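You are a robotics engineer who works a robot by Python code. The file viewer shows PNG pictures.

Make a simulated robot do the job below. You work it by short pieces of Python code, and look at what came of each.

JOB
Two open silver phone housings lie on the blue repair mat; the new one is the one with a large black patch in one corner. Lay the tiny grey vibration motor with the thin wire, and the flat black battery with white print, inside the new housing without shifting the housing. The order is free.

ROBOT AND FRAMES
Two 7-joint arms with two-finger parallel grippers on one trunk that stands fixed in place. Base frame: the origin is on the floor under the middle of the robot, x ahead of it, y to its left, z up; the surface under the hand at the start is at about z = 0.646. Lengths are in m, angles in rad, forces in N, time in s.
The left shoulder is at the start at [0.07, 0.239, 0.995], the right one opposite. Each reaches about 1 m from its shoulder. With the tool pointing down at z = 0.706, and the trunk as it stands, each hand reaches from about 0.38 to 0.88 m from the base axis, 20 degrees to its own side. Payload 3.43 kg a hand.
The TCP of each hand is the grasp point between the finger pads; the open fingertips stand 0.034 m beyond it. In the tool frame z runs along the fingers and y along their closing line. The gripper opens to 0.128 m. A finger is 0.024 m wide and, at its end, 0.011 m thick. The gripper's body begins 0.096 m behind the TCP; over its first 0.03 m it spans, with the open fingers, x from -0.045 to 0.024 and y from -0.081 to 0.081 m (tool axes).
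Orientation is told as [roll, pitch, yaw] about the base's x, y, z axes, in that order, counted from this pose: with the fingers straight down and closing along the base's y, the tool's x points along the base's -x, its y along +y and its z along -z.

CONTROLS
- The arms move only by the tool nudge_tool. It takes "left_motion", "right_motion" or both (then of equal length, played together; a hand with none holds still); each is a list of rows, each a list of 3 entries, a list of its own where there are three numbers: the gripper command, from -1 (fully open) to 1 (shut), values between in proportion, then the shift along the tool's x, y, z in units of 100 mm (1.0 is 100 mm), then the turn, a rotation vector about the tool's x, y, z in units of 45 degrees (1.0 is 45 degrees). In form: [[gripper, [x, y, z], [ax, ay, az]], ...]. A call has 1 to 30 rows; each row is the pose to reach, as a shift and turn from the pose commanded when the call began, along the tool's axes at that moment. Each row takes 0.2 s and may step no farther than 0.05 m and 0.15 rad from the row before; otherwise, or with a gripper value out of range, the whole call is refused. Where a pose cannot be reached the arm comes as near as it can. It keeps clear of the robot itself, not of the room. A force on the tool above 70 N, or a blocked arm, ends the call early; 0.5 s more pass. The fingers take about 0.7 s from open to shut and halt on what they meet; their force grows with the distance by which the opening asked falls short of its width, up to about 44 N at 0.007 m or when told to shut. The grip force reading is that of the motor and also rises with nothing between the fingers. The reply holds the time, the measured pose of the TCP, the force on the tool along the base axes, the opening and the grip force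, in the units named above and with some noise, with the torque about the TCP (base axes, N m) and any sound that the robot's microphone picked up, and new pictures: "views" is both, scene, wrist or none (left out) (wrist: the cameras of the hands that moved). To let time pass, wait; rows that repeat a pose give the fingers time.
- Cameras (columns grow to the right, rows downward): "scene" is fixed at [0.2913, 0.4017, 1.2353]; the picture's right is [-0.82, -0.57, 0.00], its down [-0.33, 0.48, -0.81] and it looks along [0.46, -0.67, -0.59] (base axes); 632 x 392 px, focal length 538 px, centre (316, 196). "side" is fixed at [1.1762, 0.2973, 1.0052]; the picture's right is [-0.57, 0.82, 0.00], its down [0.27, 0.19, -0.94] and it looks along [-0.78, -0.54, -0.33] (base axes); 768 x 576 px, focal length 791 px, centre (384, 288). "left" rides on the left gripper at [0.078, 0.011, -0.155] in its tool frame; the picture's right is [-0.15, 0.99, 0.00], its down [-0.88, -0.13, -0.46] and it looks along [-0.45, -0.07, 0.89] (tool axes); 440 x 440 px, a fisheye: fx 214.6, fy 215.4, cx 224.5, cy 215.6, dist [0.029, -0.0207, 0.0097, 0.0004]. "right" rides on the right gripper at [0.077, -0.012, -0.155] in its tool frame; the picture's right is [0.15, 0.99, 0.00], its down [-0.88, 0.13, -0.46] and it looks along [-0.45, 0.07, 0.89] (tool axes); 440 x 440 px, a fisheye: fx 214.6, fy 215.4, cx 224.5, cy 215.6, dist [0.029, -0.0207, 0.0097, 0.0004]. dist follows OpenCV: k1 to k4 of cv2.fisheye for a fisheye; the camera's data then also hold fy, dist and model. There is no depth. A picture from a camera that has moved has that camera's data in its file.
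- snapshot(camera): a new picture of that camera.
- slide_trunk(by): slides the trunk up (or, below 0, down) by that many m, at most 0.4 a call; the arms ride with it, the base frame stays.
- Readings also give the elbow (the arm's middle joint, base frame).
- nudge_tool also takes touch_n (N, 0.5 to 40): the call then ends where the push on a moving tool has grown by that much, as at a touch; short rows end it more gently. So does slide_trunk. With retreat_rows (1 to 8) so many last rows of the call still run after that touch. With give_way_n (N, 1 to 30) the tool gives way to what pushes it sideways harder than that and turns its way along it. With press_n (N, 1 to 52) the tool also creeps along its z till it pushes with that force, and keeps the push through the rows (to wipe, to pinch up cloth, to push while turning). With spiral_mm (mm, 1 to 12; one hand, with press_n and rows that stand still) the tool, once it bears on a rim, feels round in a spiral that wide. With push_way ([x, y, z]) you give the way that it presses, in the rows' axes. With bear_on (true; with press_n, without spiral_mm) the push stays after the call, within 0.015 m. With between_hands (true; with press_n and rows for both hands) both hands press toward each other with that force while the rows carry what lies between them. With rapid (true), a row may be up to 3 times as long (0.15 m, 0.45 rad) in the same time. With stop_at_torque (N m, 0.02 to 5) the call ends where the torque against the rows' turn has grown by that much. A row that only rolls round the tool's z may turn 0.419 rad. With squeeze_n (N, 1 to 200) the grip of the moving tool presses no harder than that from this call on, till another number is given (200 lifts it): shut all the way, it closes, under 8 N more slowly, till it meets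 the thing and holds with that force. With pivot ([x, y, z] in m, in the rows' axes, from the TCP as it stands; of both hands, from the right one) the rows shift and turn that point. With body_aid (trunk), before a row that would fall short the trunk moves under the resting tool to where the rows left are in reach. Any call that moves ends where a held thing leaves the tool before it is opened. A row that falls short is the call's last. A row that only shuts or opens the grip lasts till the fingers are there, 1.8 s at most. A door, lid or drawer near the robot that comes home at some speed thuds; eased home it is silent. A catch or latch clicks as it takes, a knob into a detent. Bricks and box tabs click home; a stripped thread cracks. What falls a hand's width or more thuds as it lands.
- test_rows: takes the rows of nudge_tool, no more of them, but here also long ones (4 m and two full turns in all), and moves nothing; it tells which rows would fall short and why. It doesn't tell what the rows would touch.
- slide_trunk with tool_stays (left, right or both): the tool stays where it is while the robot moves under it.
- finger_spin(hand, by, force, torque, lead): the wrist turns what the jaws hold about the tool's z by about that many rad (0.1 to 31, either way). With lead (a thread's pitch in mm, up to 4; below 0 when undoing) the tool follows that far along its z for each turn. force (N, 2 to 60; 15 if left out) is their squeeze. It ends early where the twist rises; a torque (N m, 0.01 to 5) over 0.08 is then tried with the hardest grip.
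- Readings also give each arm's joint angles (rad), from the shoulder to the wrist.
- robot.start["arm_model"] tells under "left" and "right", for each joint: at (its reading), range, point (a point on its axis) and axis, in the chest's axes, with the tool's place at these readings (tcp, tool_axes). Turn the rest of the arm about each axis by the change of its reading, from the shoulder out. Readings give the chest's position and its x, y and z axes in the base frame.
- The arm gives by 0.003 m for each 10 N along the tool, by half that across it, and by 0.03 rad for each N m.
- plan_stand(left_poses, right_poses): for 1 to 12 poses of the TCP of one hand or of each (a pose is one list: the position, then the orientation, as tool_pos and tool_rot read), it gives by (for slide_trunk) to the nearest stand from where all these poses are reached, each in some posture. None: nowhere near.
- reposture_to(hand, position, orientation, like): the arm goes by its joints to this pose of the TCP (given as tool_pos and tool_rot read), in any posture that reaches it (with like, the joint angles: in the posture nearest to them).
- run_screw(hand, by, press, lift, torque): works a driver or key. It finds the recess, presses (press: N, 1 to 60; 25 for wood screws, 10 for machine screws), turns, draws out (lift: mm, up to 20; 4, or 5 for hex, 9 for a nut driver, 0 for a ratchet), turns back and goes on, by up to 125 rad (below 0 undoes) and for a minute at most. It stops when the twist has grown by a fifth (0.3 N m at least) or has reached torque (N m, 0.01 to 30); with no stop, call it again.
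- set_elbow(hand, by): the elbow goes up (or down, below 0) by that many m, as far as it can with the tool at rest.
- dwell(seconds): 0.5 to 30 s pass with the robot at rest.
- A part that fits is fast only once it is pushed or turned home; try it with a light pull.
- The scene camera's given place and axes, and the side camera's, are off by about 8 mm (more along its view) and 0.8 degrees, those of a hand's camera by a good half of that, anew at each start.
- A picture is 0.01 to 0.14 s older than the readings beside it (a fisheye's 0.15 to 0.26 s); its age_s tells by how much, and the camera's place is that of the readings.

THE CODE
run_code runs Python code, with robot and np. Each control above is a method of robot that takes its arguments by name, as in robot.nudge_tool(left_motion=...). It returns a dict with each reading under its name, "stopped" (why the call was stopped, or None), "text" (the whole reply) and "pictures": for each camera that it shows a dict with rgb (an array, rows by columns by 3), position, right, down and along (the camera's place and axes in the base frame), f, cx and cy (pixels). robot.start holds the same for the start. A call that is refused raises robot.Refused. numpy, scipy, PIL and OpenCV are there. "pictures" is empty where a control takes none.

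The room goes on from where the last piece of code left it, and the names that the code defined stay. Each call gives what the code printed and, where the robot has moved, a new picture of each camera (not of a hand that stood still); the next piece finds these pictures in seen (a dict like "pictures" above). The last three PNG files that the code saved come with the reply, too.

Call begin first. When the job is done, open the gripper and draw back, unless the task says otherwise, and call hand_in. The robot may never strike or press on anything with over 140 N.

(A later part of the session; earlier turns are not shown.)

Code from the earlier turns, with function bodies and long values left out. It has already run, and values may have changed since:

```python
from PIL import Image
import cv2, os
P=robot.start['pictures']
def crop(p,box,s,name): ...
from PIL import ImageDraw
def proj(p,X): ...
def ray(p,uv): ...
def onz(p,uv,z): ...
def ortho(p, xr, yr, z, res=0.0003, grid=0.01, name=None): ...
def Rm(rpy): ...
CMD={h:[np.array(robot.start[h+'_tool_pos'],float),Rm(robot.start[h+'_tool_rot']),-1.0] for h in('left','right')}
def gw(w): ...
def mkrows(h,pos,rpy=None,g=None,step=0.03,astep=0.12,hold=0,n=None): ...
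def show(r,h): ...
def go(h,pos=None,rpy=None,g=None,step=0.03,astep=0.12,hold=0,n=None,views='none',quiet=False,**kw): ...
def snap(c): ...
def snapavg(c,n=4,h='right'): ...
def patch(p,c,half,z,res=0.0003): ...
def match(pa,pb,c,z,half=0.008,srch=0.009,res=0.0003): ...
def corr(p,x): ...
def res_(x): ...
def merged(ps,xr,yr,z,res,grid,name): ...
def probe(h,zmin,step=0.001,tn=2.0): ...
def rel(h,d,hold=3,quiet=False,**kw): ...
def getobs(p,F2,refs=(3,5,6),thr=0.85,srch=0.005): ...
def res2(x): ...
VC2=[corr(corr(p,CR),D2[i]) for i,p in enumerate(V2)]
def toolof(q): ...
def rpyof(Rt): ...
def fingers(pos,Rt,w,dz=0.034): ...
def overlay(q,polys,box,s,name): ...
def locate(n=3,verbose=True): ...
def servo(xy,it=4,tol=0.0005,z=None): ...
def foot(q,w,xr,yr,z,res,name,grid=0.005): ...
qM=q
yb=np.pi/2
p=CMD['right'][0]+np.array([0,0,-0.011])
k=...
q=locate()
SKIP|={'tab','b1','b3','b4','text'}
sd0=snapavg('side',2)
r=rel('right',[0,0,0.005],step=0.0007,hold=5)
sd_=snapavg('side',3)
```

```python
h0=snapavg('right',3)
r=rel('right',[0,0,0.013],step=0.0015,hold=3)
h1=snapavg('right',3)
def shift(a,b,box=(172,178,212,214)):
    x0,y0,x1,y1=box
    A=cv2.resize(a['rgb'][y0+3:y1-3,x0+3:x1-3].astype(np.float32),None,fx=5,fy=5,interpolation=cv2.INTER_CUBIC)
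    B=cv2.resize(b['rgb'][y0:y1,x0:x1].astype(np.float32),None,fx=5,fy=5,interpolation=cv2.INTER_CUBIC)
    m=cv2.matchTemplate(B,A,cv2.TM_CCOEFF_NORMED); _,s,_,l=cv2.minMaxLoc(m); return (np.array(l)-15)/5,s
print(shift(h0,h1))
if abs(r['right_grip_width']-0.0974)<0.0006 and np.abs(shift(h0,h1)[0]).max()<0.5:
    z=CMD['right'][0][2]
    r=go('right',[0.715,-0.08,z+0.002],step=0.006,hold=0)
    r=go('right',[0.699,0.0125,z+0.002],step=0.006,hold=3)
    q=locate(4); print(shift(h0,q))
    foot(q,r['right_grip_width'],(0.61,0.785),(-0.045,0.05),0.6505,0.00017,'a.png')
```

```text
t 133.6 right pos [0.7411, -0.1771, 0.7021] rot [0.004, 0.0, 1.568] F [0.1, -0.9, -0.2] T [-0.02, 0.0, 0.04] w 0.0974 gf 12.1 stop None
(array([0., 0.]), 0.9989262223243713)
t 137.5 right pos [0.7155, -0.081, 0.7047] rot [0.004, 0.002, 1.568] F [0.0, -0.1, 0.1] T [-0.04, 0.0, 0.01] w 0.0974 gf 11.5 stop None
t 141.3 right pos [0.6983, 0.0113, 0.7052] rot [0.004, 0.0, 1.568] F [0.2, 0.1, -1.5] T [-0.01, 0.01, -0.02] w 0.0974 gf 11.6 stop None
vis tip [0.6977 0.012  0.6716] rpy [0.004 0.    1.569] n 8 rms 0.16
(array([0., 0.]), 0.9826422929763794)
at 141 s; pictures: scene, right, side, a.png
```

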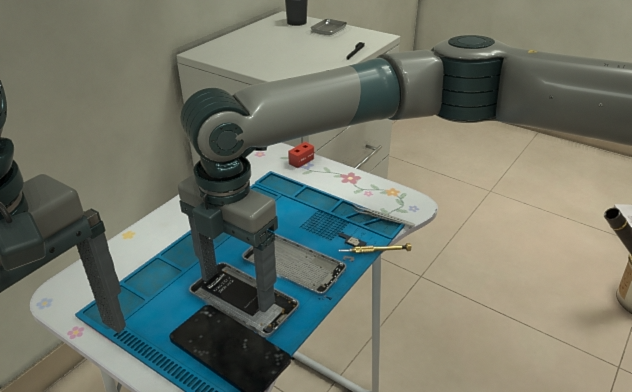

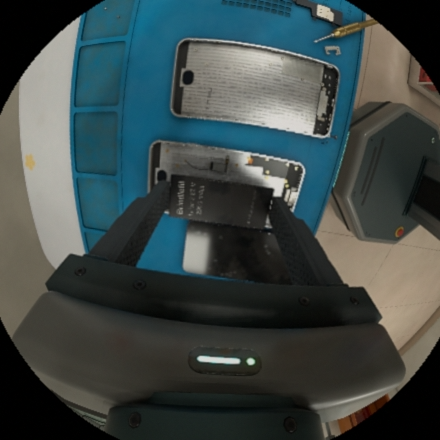

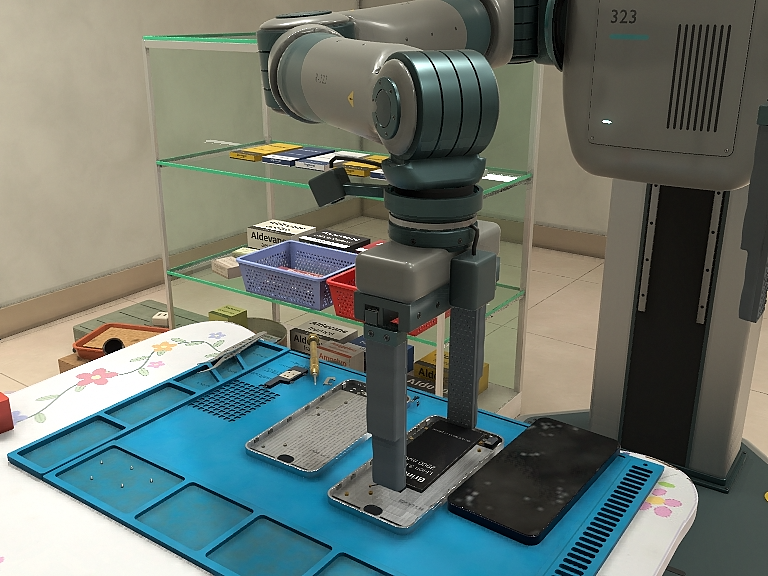

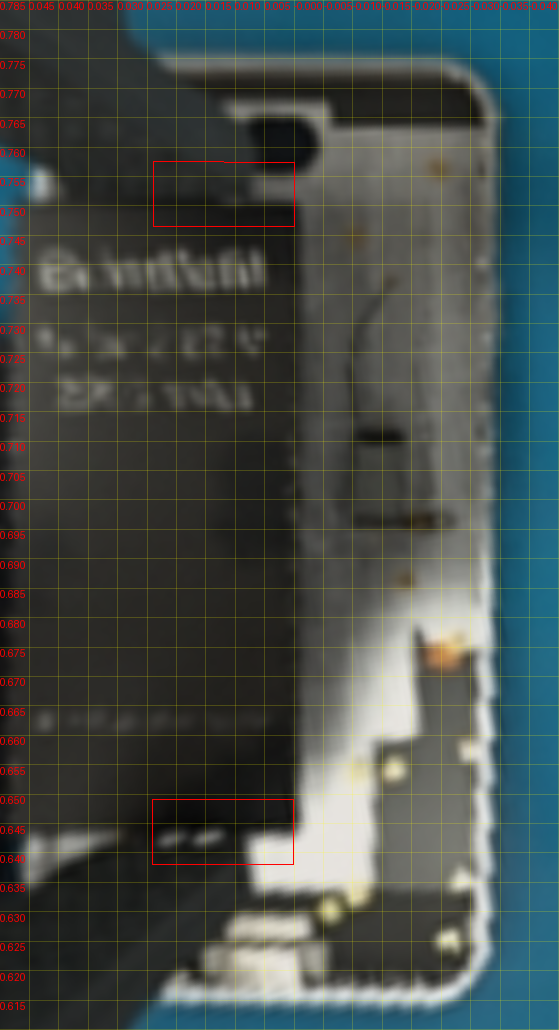

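```python
tg=np.array([0.6998,0.0130])
r=rel('right',[tg[0]-q['tip'][0],tg[1]-q['tip'][1],-0.011],step=0.0015)
r=go('right',rpy=[-0.002,0,yb-0.002],hold=3)
q=servo(tg,tol=0.0006)
zt=q['tip'][2]+0.0005
imA=ortho(q,(0.61,0.785),(-0.045,0.05),zt,0.00017,0.005)
imB=ortho(q,(0.61,0.785),(-0.045,0.05),0.6505,0.00017,0.005)
imC=ortho(qM,(0.61,0.785),(-0.045,0.05),0.6505,0.00017,0.005)
d=ImageDraw.Draw(imC)
bat=np.array([q['tip']+np.array([a,0.0017+b,0]) for a,b in((.0487,.0215),(.0487,-.0215),(-.0487,-.0215),(-.0487,.0215))])
for P_ in fingers(q['tip'],q['Rt'],0.1025,0)+[bat]:
    pts_=[((0.05-a[1])/0.00017,(0.785-a[0])/0.00017) for a in P_]; d.line(pts_+pts_[:1],fill=(255,0,0),width=1)
W=Image.new('RGB',(imA.width*3,imA.height)); [W.paste(im,(i*imA.width,0)) for i,im in enumerate((imA,imB,imC))]; W.save('a.png')
sd_=snapavg('side',3)
Image.fromarray(sd_['rgb']).crop((320,405,520,540)).resize((1400,945),Image.LANCZOS).save('c.png')
```

```text
t 143.6 right pos [0.6995, 0.0143, 0.6926] rot [0.004, 0.0, 1.57] F [0.6, -0.2, -0.2] T [0.01, 0.01, 0.03] w 0.0974 gf 12.0 stop None
t 144.5 right pos [0.6995, 0.0143, 0.6926] rot [0.004, 0.0, 1.568] F [0.3, 0.8, 0.5] T [-0.03, 0.0, -0.01] w 0.0974 gf 11.9 stop None
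vis tip [0.7004 0.0136 0.6597] rpy [3.000e-03 1.000e-03 1.571e+00] n 8 rms 0.16
vis tip [0.7005 0.0136 0.6597] rpy [3.000e-03 1.000e-03 1.571e+00] n 8 rms 0.14
vis tip [0.7    0.0123 0.66  ] rpy [ 3.000e-03 -1.000e-03  1.569e+00] n 8 rms 0.16
vis tip [0.6995 0.0132 0.6603] rpy [ 4.00e-03 -1.00e-03  1.57e+00] n 8 rms 0.18
at 147 s; pictures: scene, right, side, a.png, c.png
```

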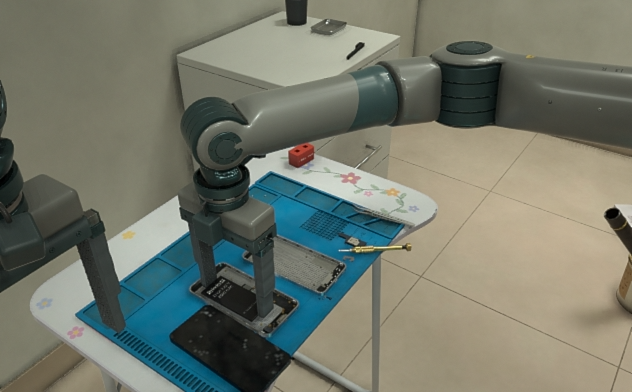

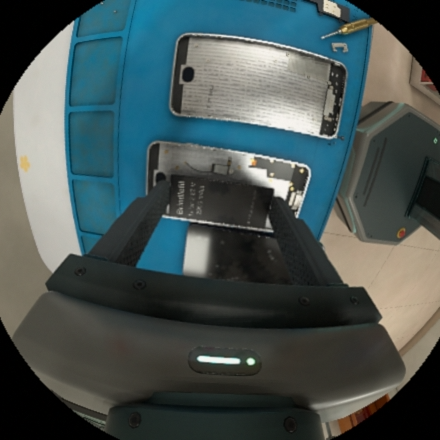

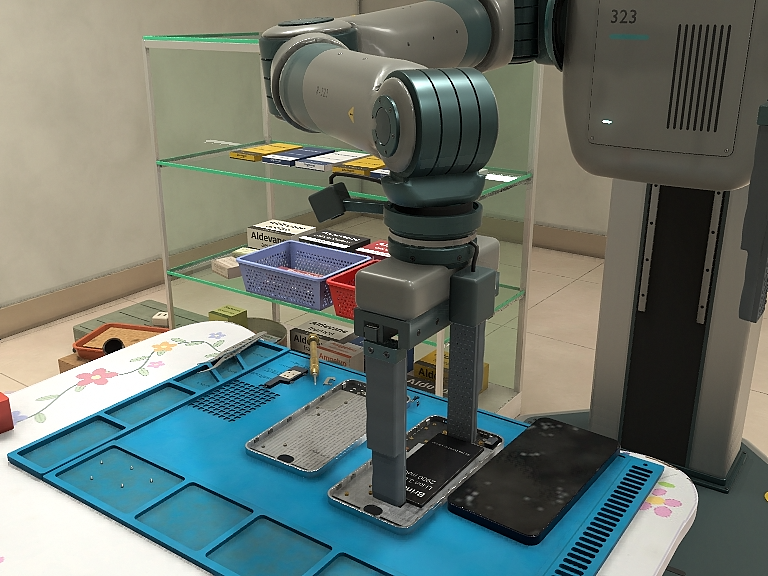

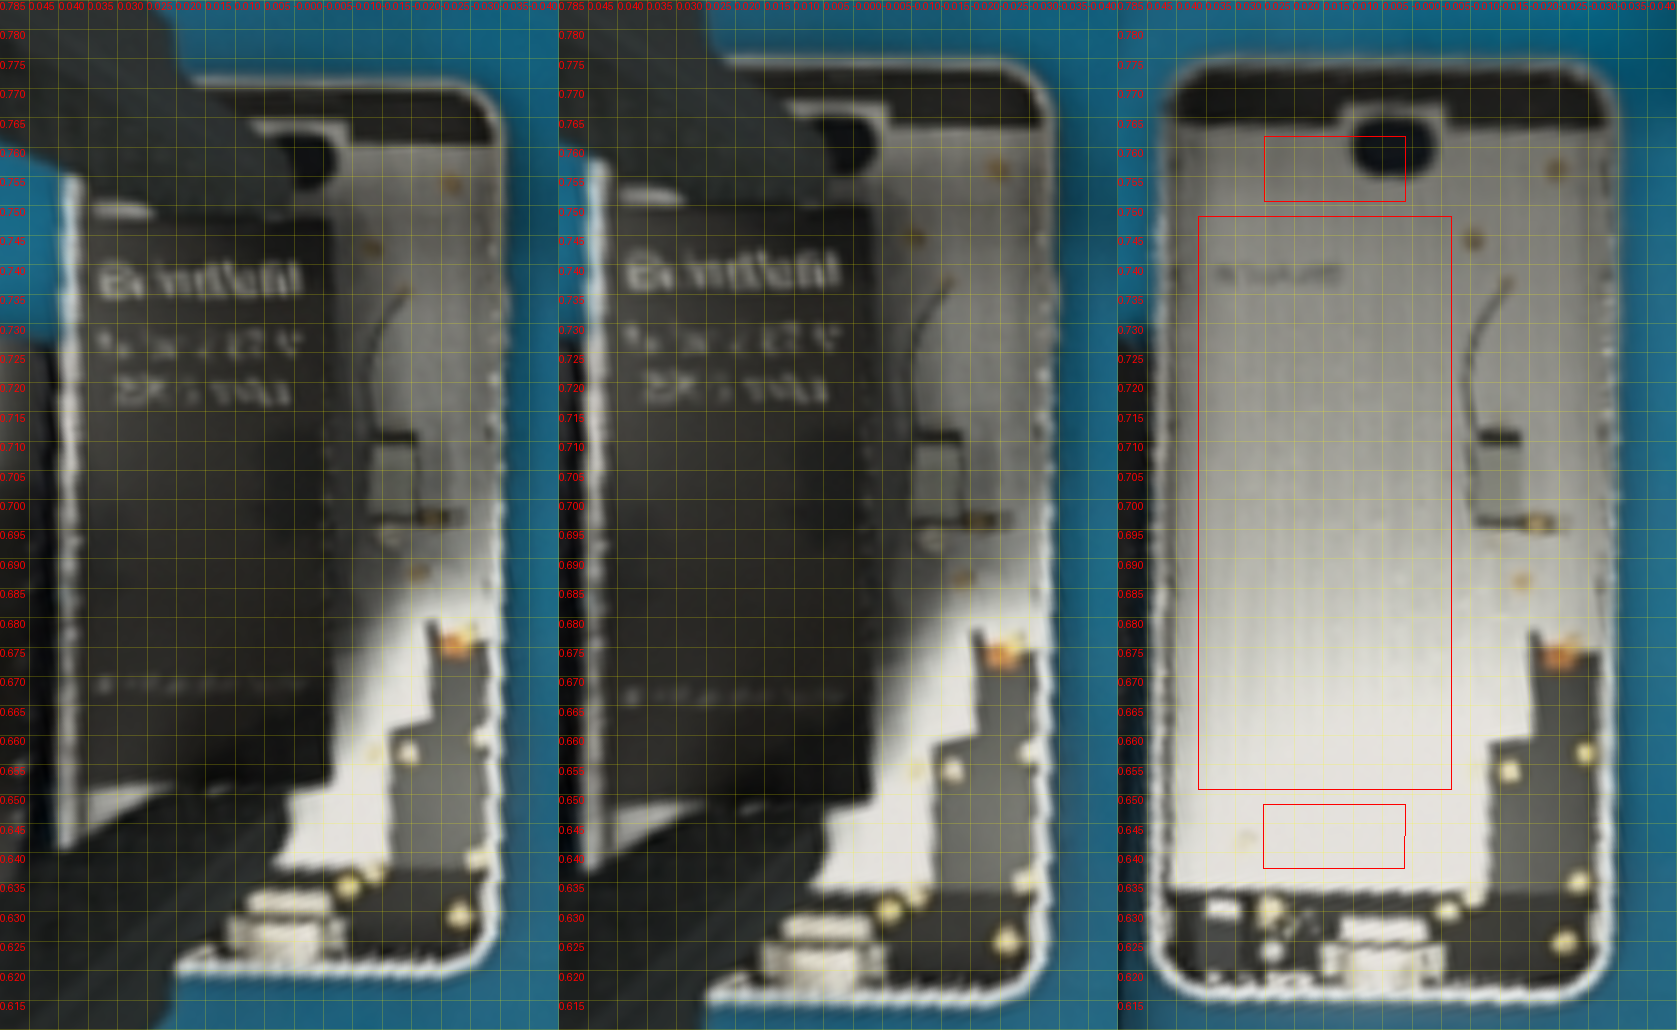

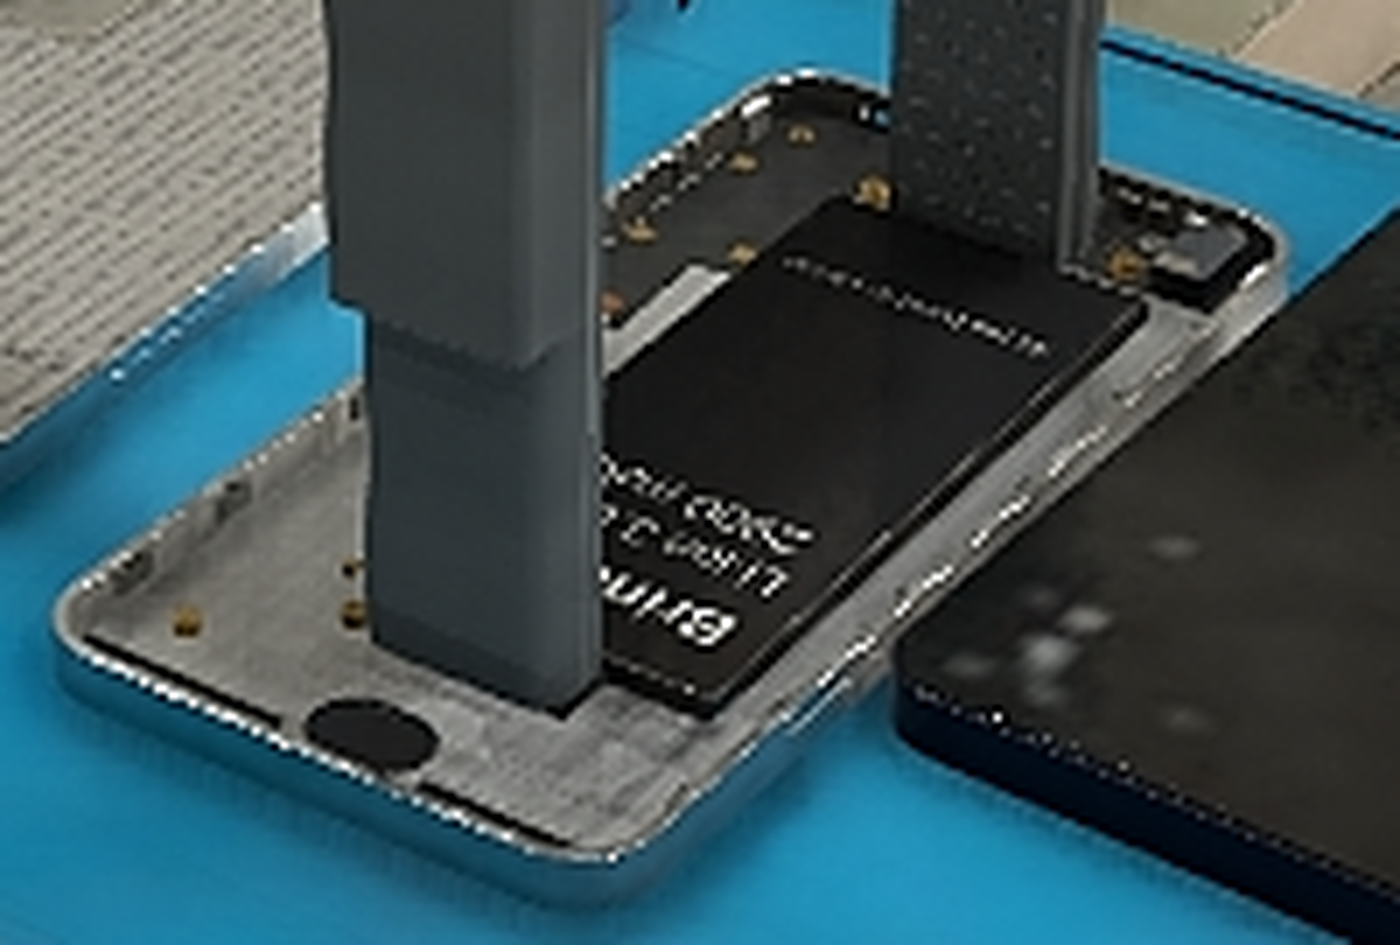

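```python
r=rel('right',[0,0,-0.0045],step=0.0004,hold=2,touch_n=2.0)
q=locate()
if not r['stopped'] and abs(q['tip'][1]-0.013)<0.0011:
    r=rel('right',[0,0,-0.008],step=0.0003,hold=0,touch_n=2.0)
    q=locate()
print(shift(h0,q))
ortho(q,(0.61,0.785),(-0.045,0.05),0.651,0.00017,0.005,'a.png')
sd_=snapavg('side',3)
Image.fromarray(sd_['rgb']).crop((320,405,520,540)).resize((1400,945),Image.LANCZOS).save('c.png')
```

```text
t 150.2 right pos [0.6991, 0.0132, 0.6889] rot [0.004, 0.0, 1.568] F [-0.3, -0.1, 0.3] T [-0.01, 0.02, 0.0] w 0.0974 gf 11.6 stop None
vis tip [0.6998 0.0133 0.6557] rpy [0.005 0.    1.57 ] n 6 rms 0.20
t 154.1 right pos [0.7013, 0.0135, 0.6863] rot [0.002, 0.0, 1.568] F [-0.6, -0.6, 0.9] T [0.01, -0.06, 0.01] w 0.0974 gf 11.9 stop stopped in row 17 (right hand): the force on the tool changed by as much as was asked; the commanded pose now lies on the row's line, as far along as the tool got
vis tip [0.6992 0.0132 0.6521] rpy [ 0.002 -0.002  1.57 ] n 5 rms 0.14
(array([0., 0.]), 0.98248291015625)
at 154 s; pictures: scene, right, side, a.png, c.png
```

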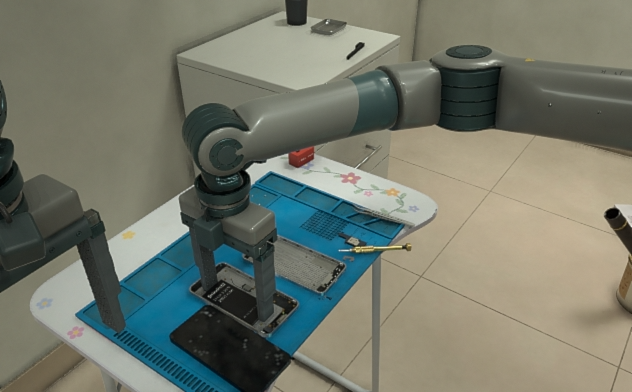

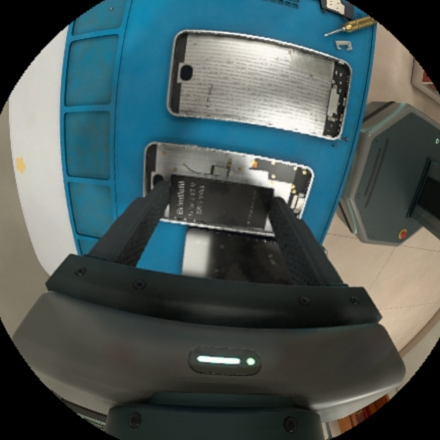

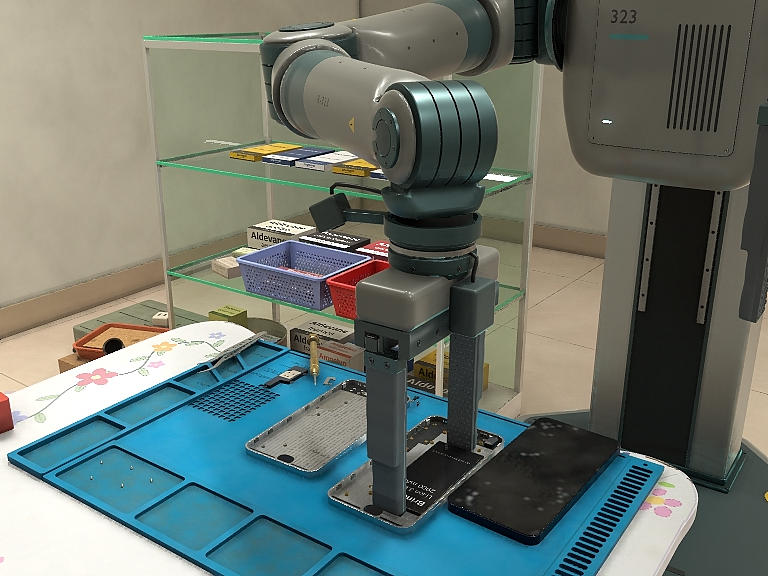

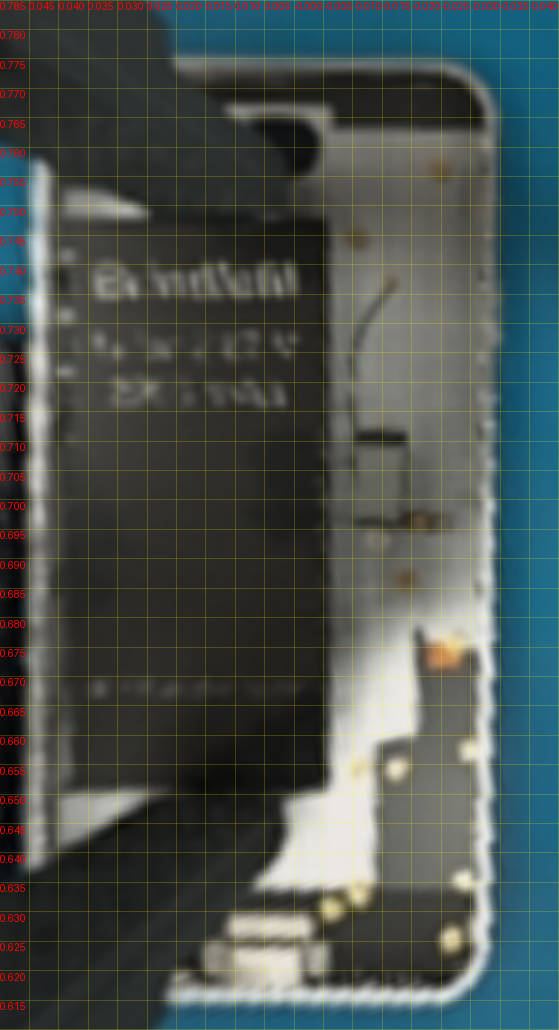

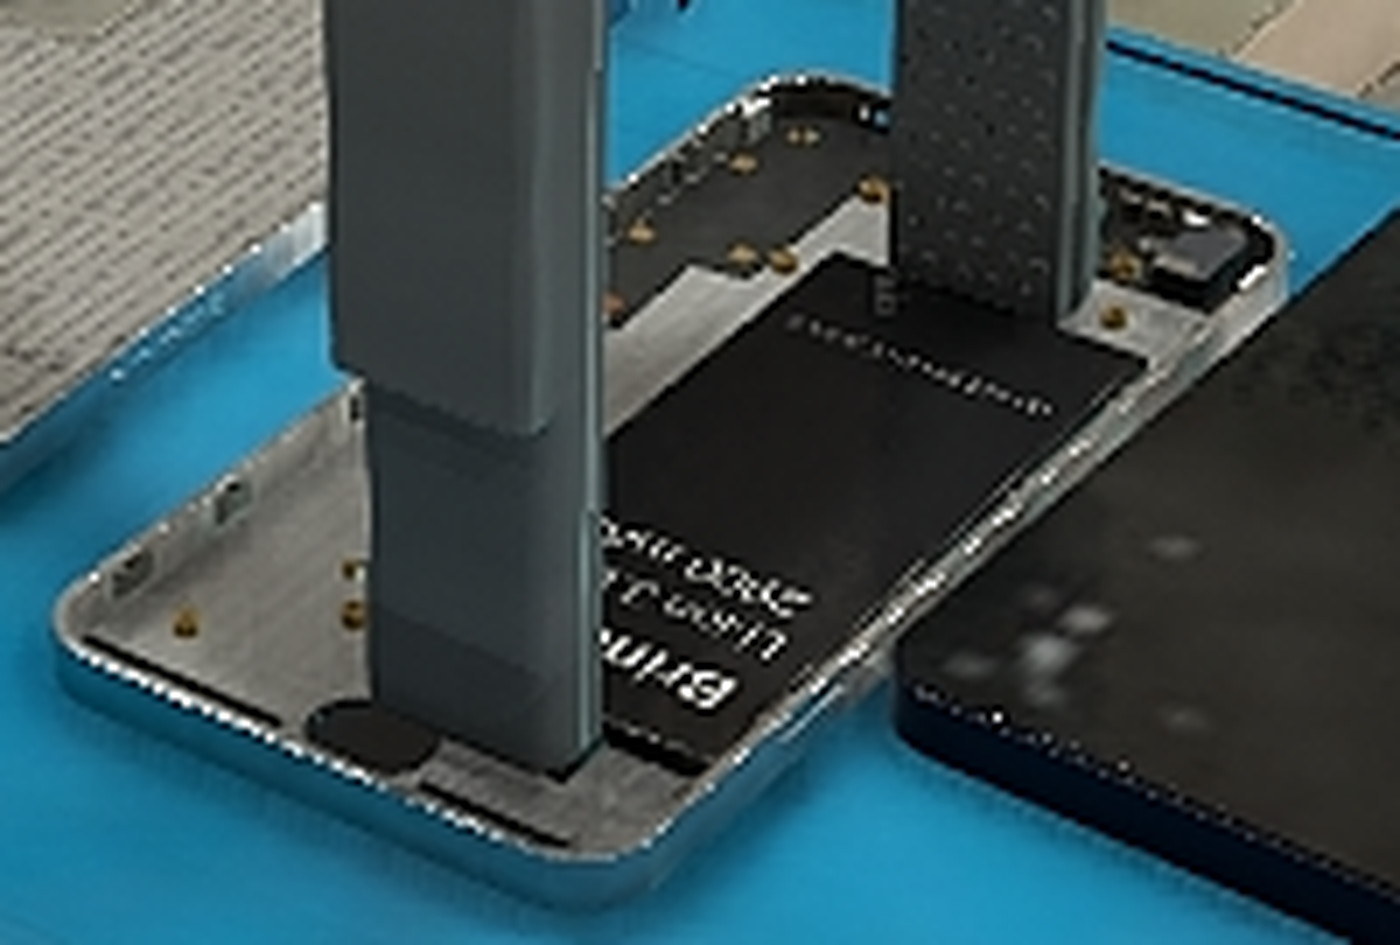

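```python
r=go('right',g=gw(0.102),hold=6)
r=rel('right',[0,0,0.012],step=0.001,hold=1)
r=rel('right',[0,0,0.035],step=0.007,hold=2)
qa=locate(4)
r=go('right',[0.76,-0.005,0.73],[0,0,0],g=-1.0,astep=0.1,hold=3)
qb=locate(5)
ims=[ortho(x,(0.61,0.785),(-0.045,0.05),0.651,0.00017,0.005) for x in (qa,qb,VC2[3])]
W=Image.new('RGB',(ims[0].width*3,ims[0].height)); [W.paste(im,(i*im.width,0)) for i,im in enumerate(ims)]; W.save('a.png')
r=go('right',[0.66,-0.22,0.84],[0,0,0],step=0.025,hold=2)
sd_=snapavg('side',6)
Image.fromarray(sd_['rgb']).crop((320,405,520,540)).resize((1400,945),Image.LANCZOS).save('b.png')
a=P['side']['rgb'].astype(float); b=sd_['rgb'].astype(float); b*=a[380:,:].mean()/b[380:,:].mean()
Image.fromarray(np.clip(np.abs(a-b)*3,0,255).astype(np.uint8)).crop((0,320,700,576)).resize((1400,512)).save('c.png')
# shift of housing features in the fixed side camera
for nm,box in dict(newFront=(328,485,385,522),newRear=(425,414,503,445),oldFront=(245,440,320,476),oldRear=(340,380,410,405),phone=(530,418,620,460),driver=(300,335,335,390)).items():
    print(nm,shift(P['side'],sd_,box))
```

```text
t 155.9 right pos [0.7015, 0.0138, 0.6862] rot [0.004, 0.002, 1.568] F [0.6, 0.1, 0.7] T [-0.03, -0.04, 0.0] w 0.1023 gf 0.0 stop None
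t 158.8 right pos [0.6988, 0.0144, 0.6966] rot [0.004, 0.0, 1.568] F [-0.3, 1.0, -0.2] T [0.0, -0.03, 0.01] w 0.1023 gf 0.0 stop None
t 160.5 right pos [0.6992, 0.0144, 0.7343] rot [0.004, 0.0, 1.568] F [-0.6, 0.0, 0.8] T [0.04, 0.02, 0.0] w 0.1023 gf 0.1 stop None
vis tip [0.6989 0.0134 0.6984] rpy [0.003 0.    1.57 ] n 9 rms 0.14
t 164.4 right pos [0.7585, -0.0044, 0.7284] rot [-0.001, 0.002, -0.002] F [0.0, 0.0, -0.2] T [0.01, 0.05, 0.0] w 0.1278 gf 0.1 stop None
vis tip [ 0.7584 -0.0058  0.6956] rpy [-0.001  0.004 -0.001] n 8 rms 0.08
t 167.2 right pos [0.658, -0.2197, 0.8389] rot [0.0, 0.001, 0.0] F [-0.6, 0.1, -0.1] T [0.04, 0.0, -0.01] w 0.1278 gf 0.0 stop None
newFront (array([0., 0.]), 0.8827592730522156)
newRear (array([0., 0.]), 0.9886558055877686)
oldFront (array([0., 0.]), 0.958065390586853)
oldRear (array([0., 0.]), 0.9708781242370605)
phone (array([0., 0.]), 0.9930330514907837)
driver (array([0., 0.]), 0.9952390193939209)
at 167 s; pictures: scene, right, side, a.png, b.png, c.png
```

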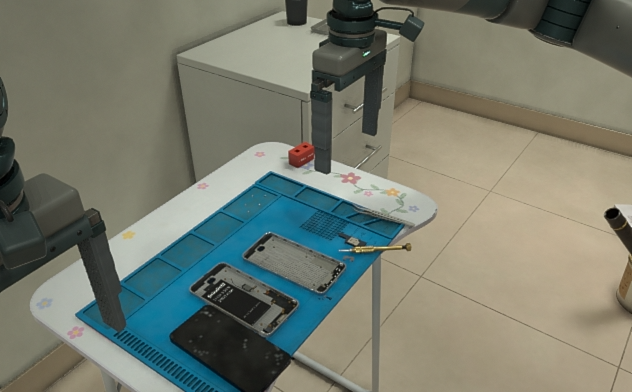

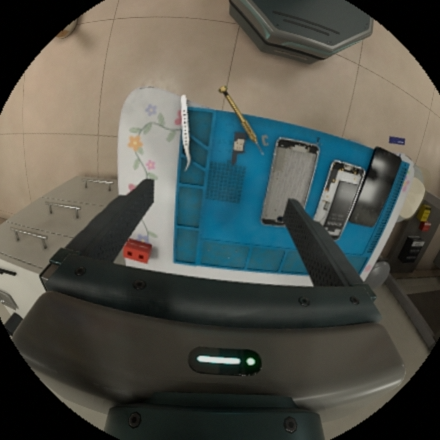

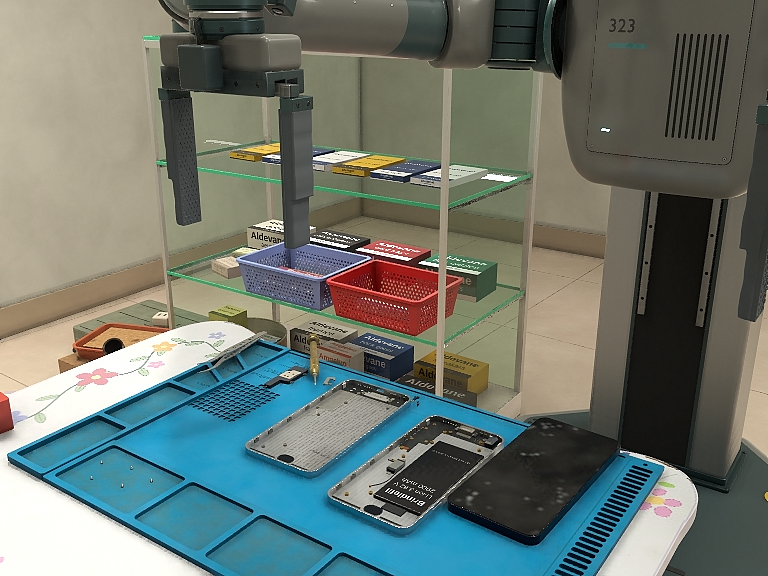

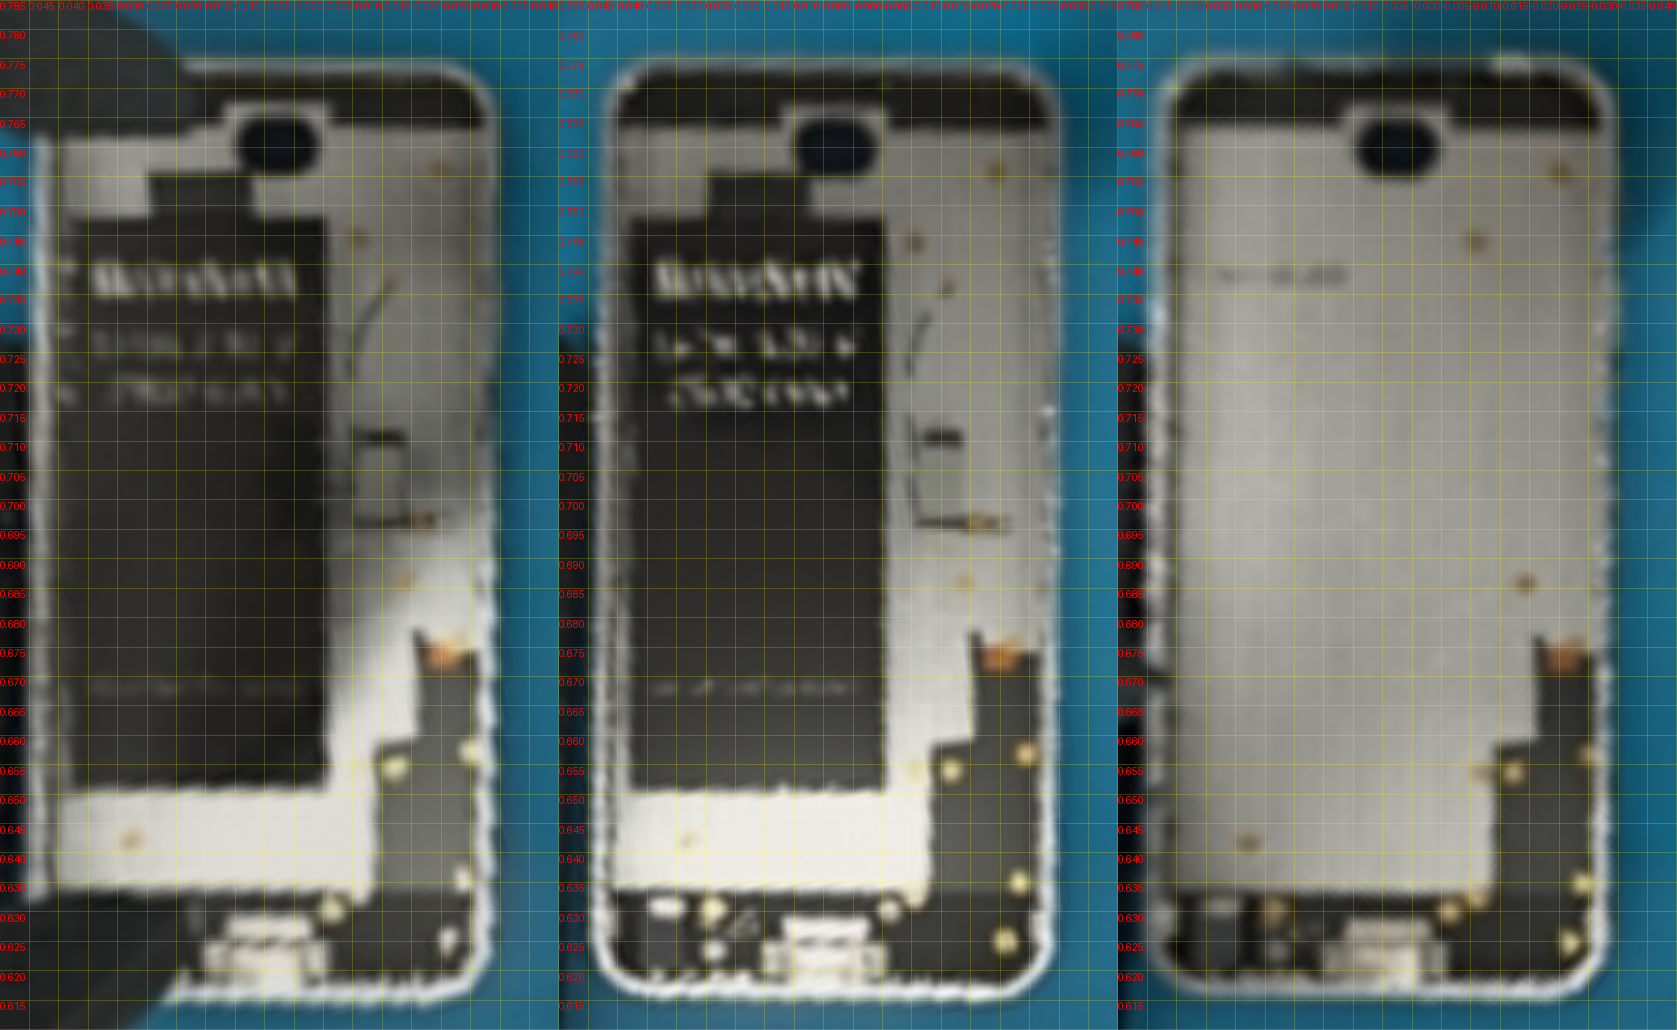

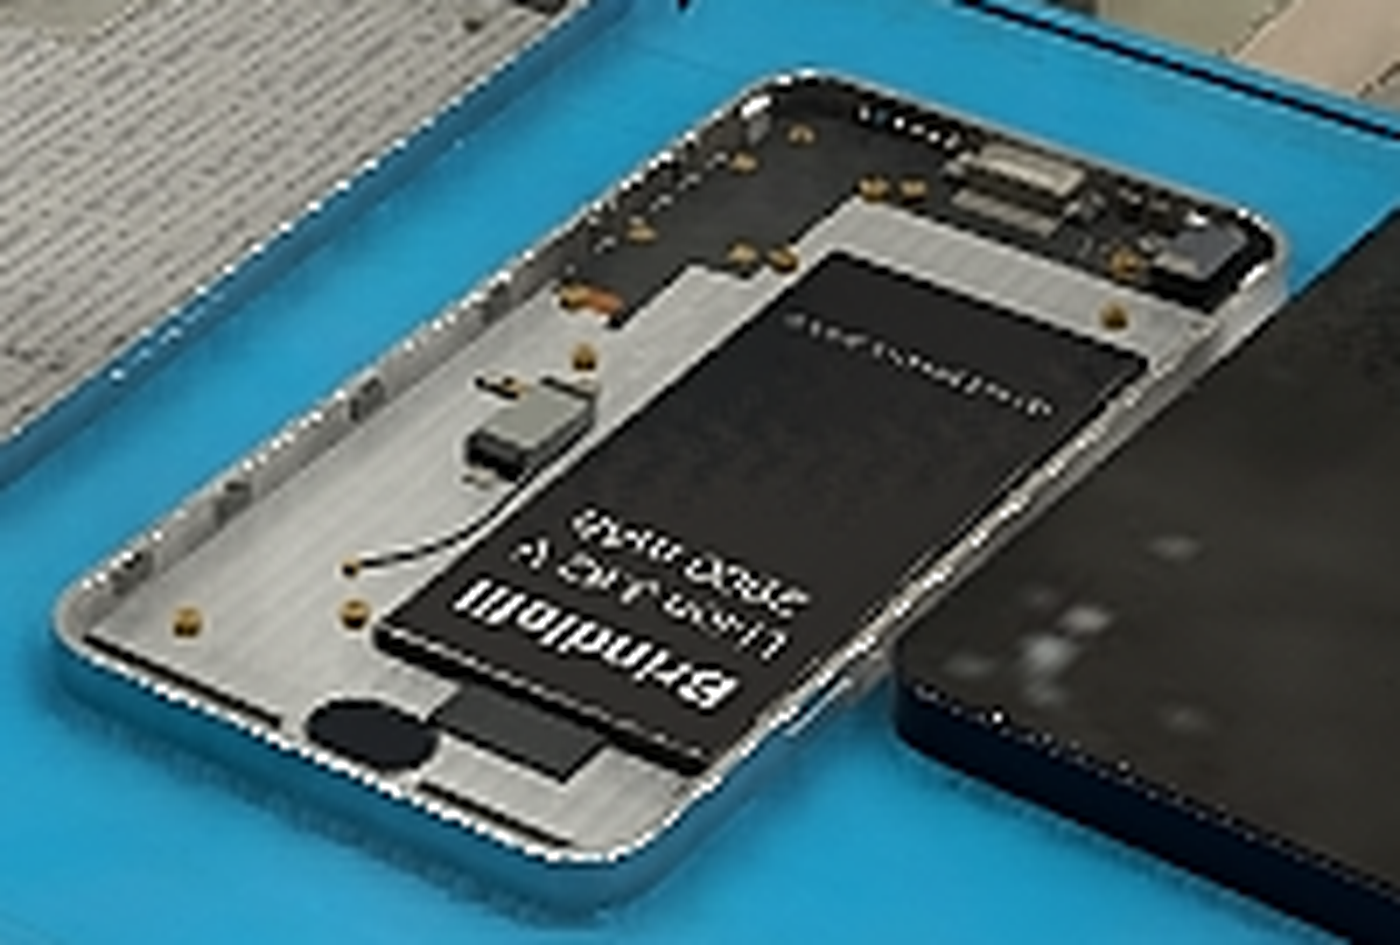

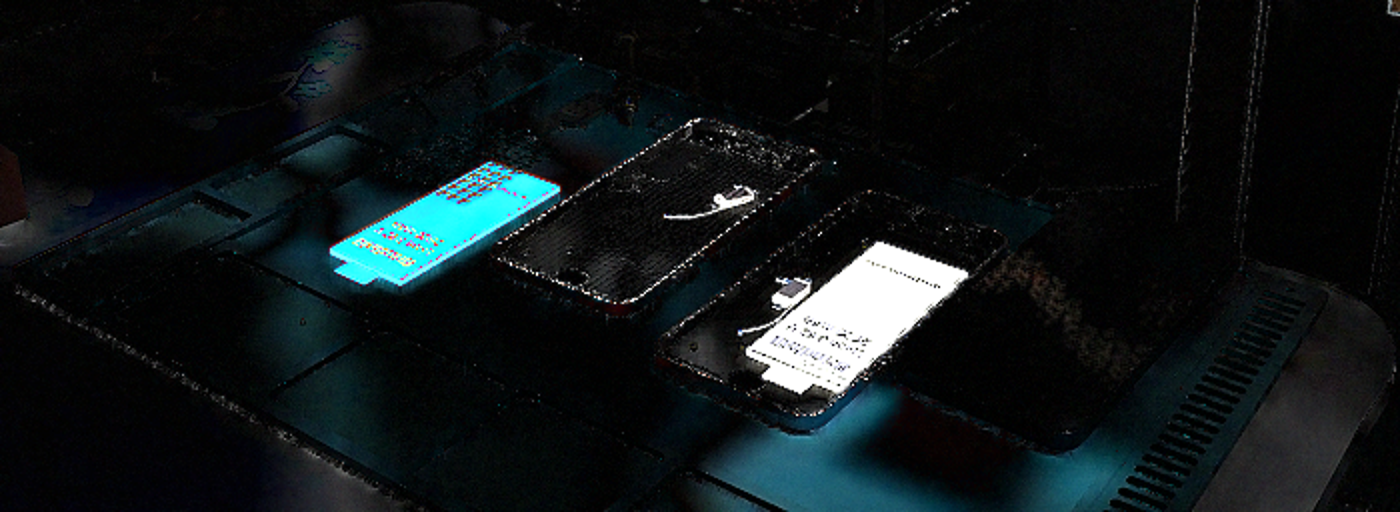

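Request:
hand_in()

```text
Handed in.
```

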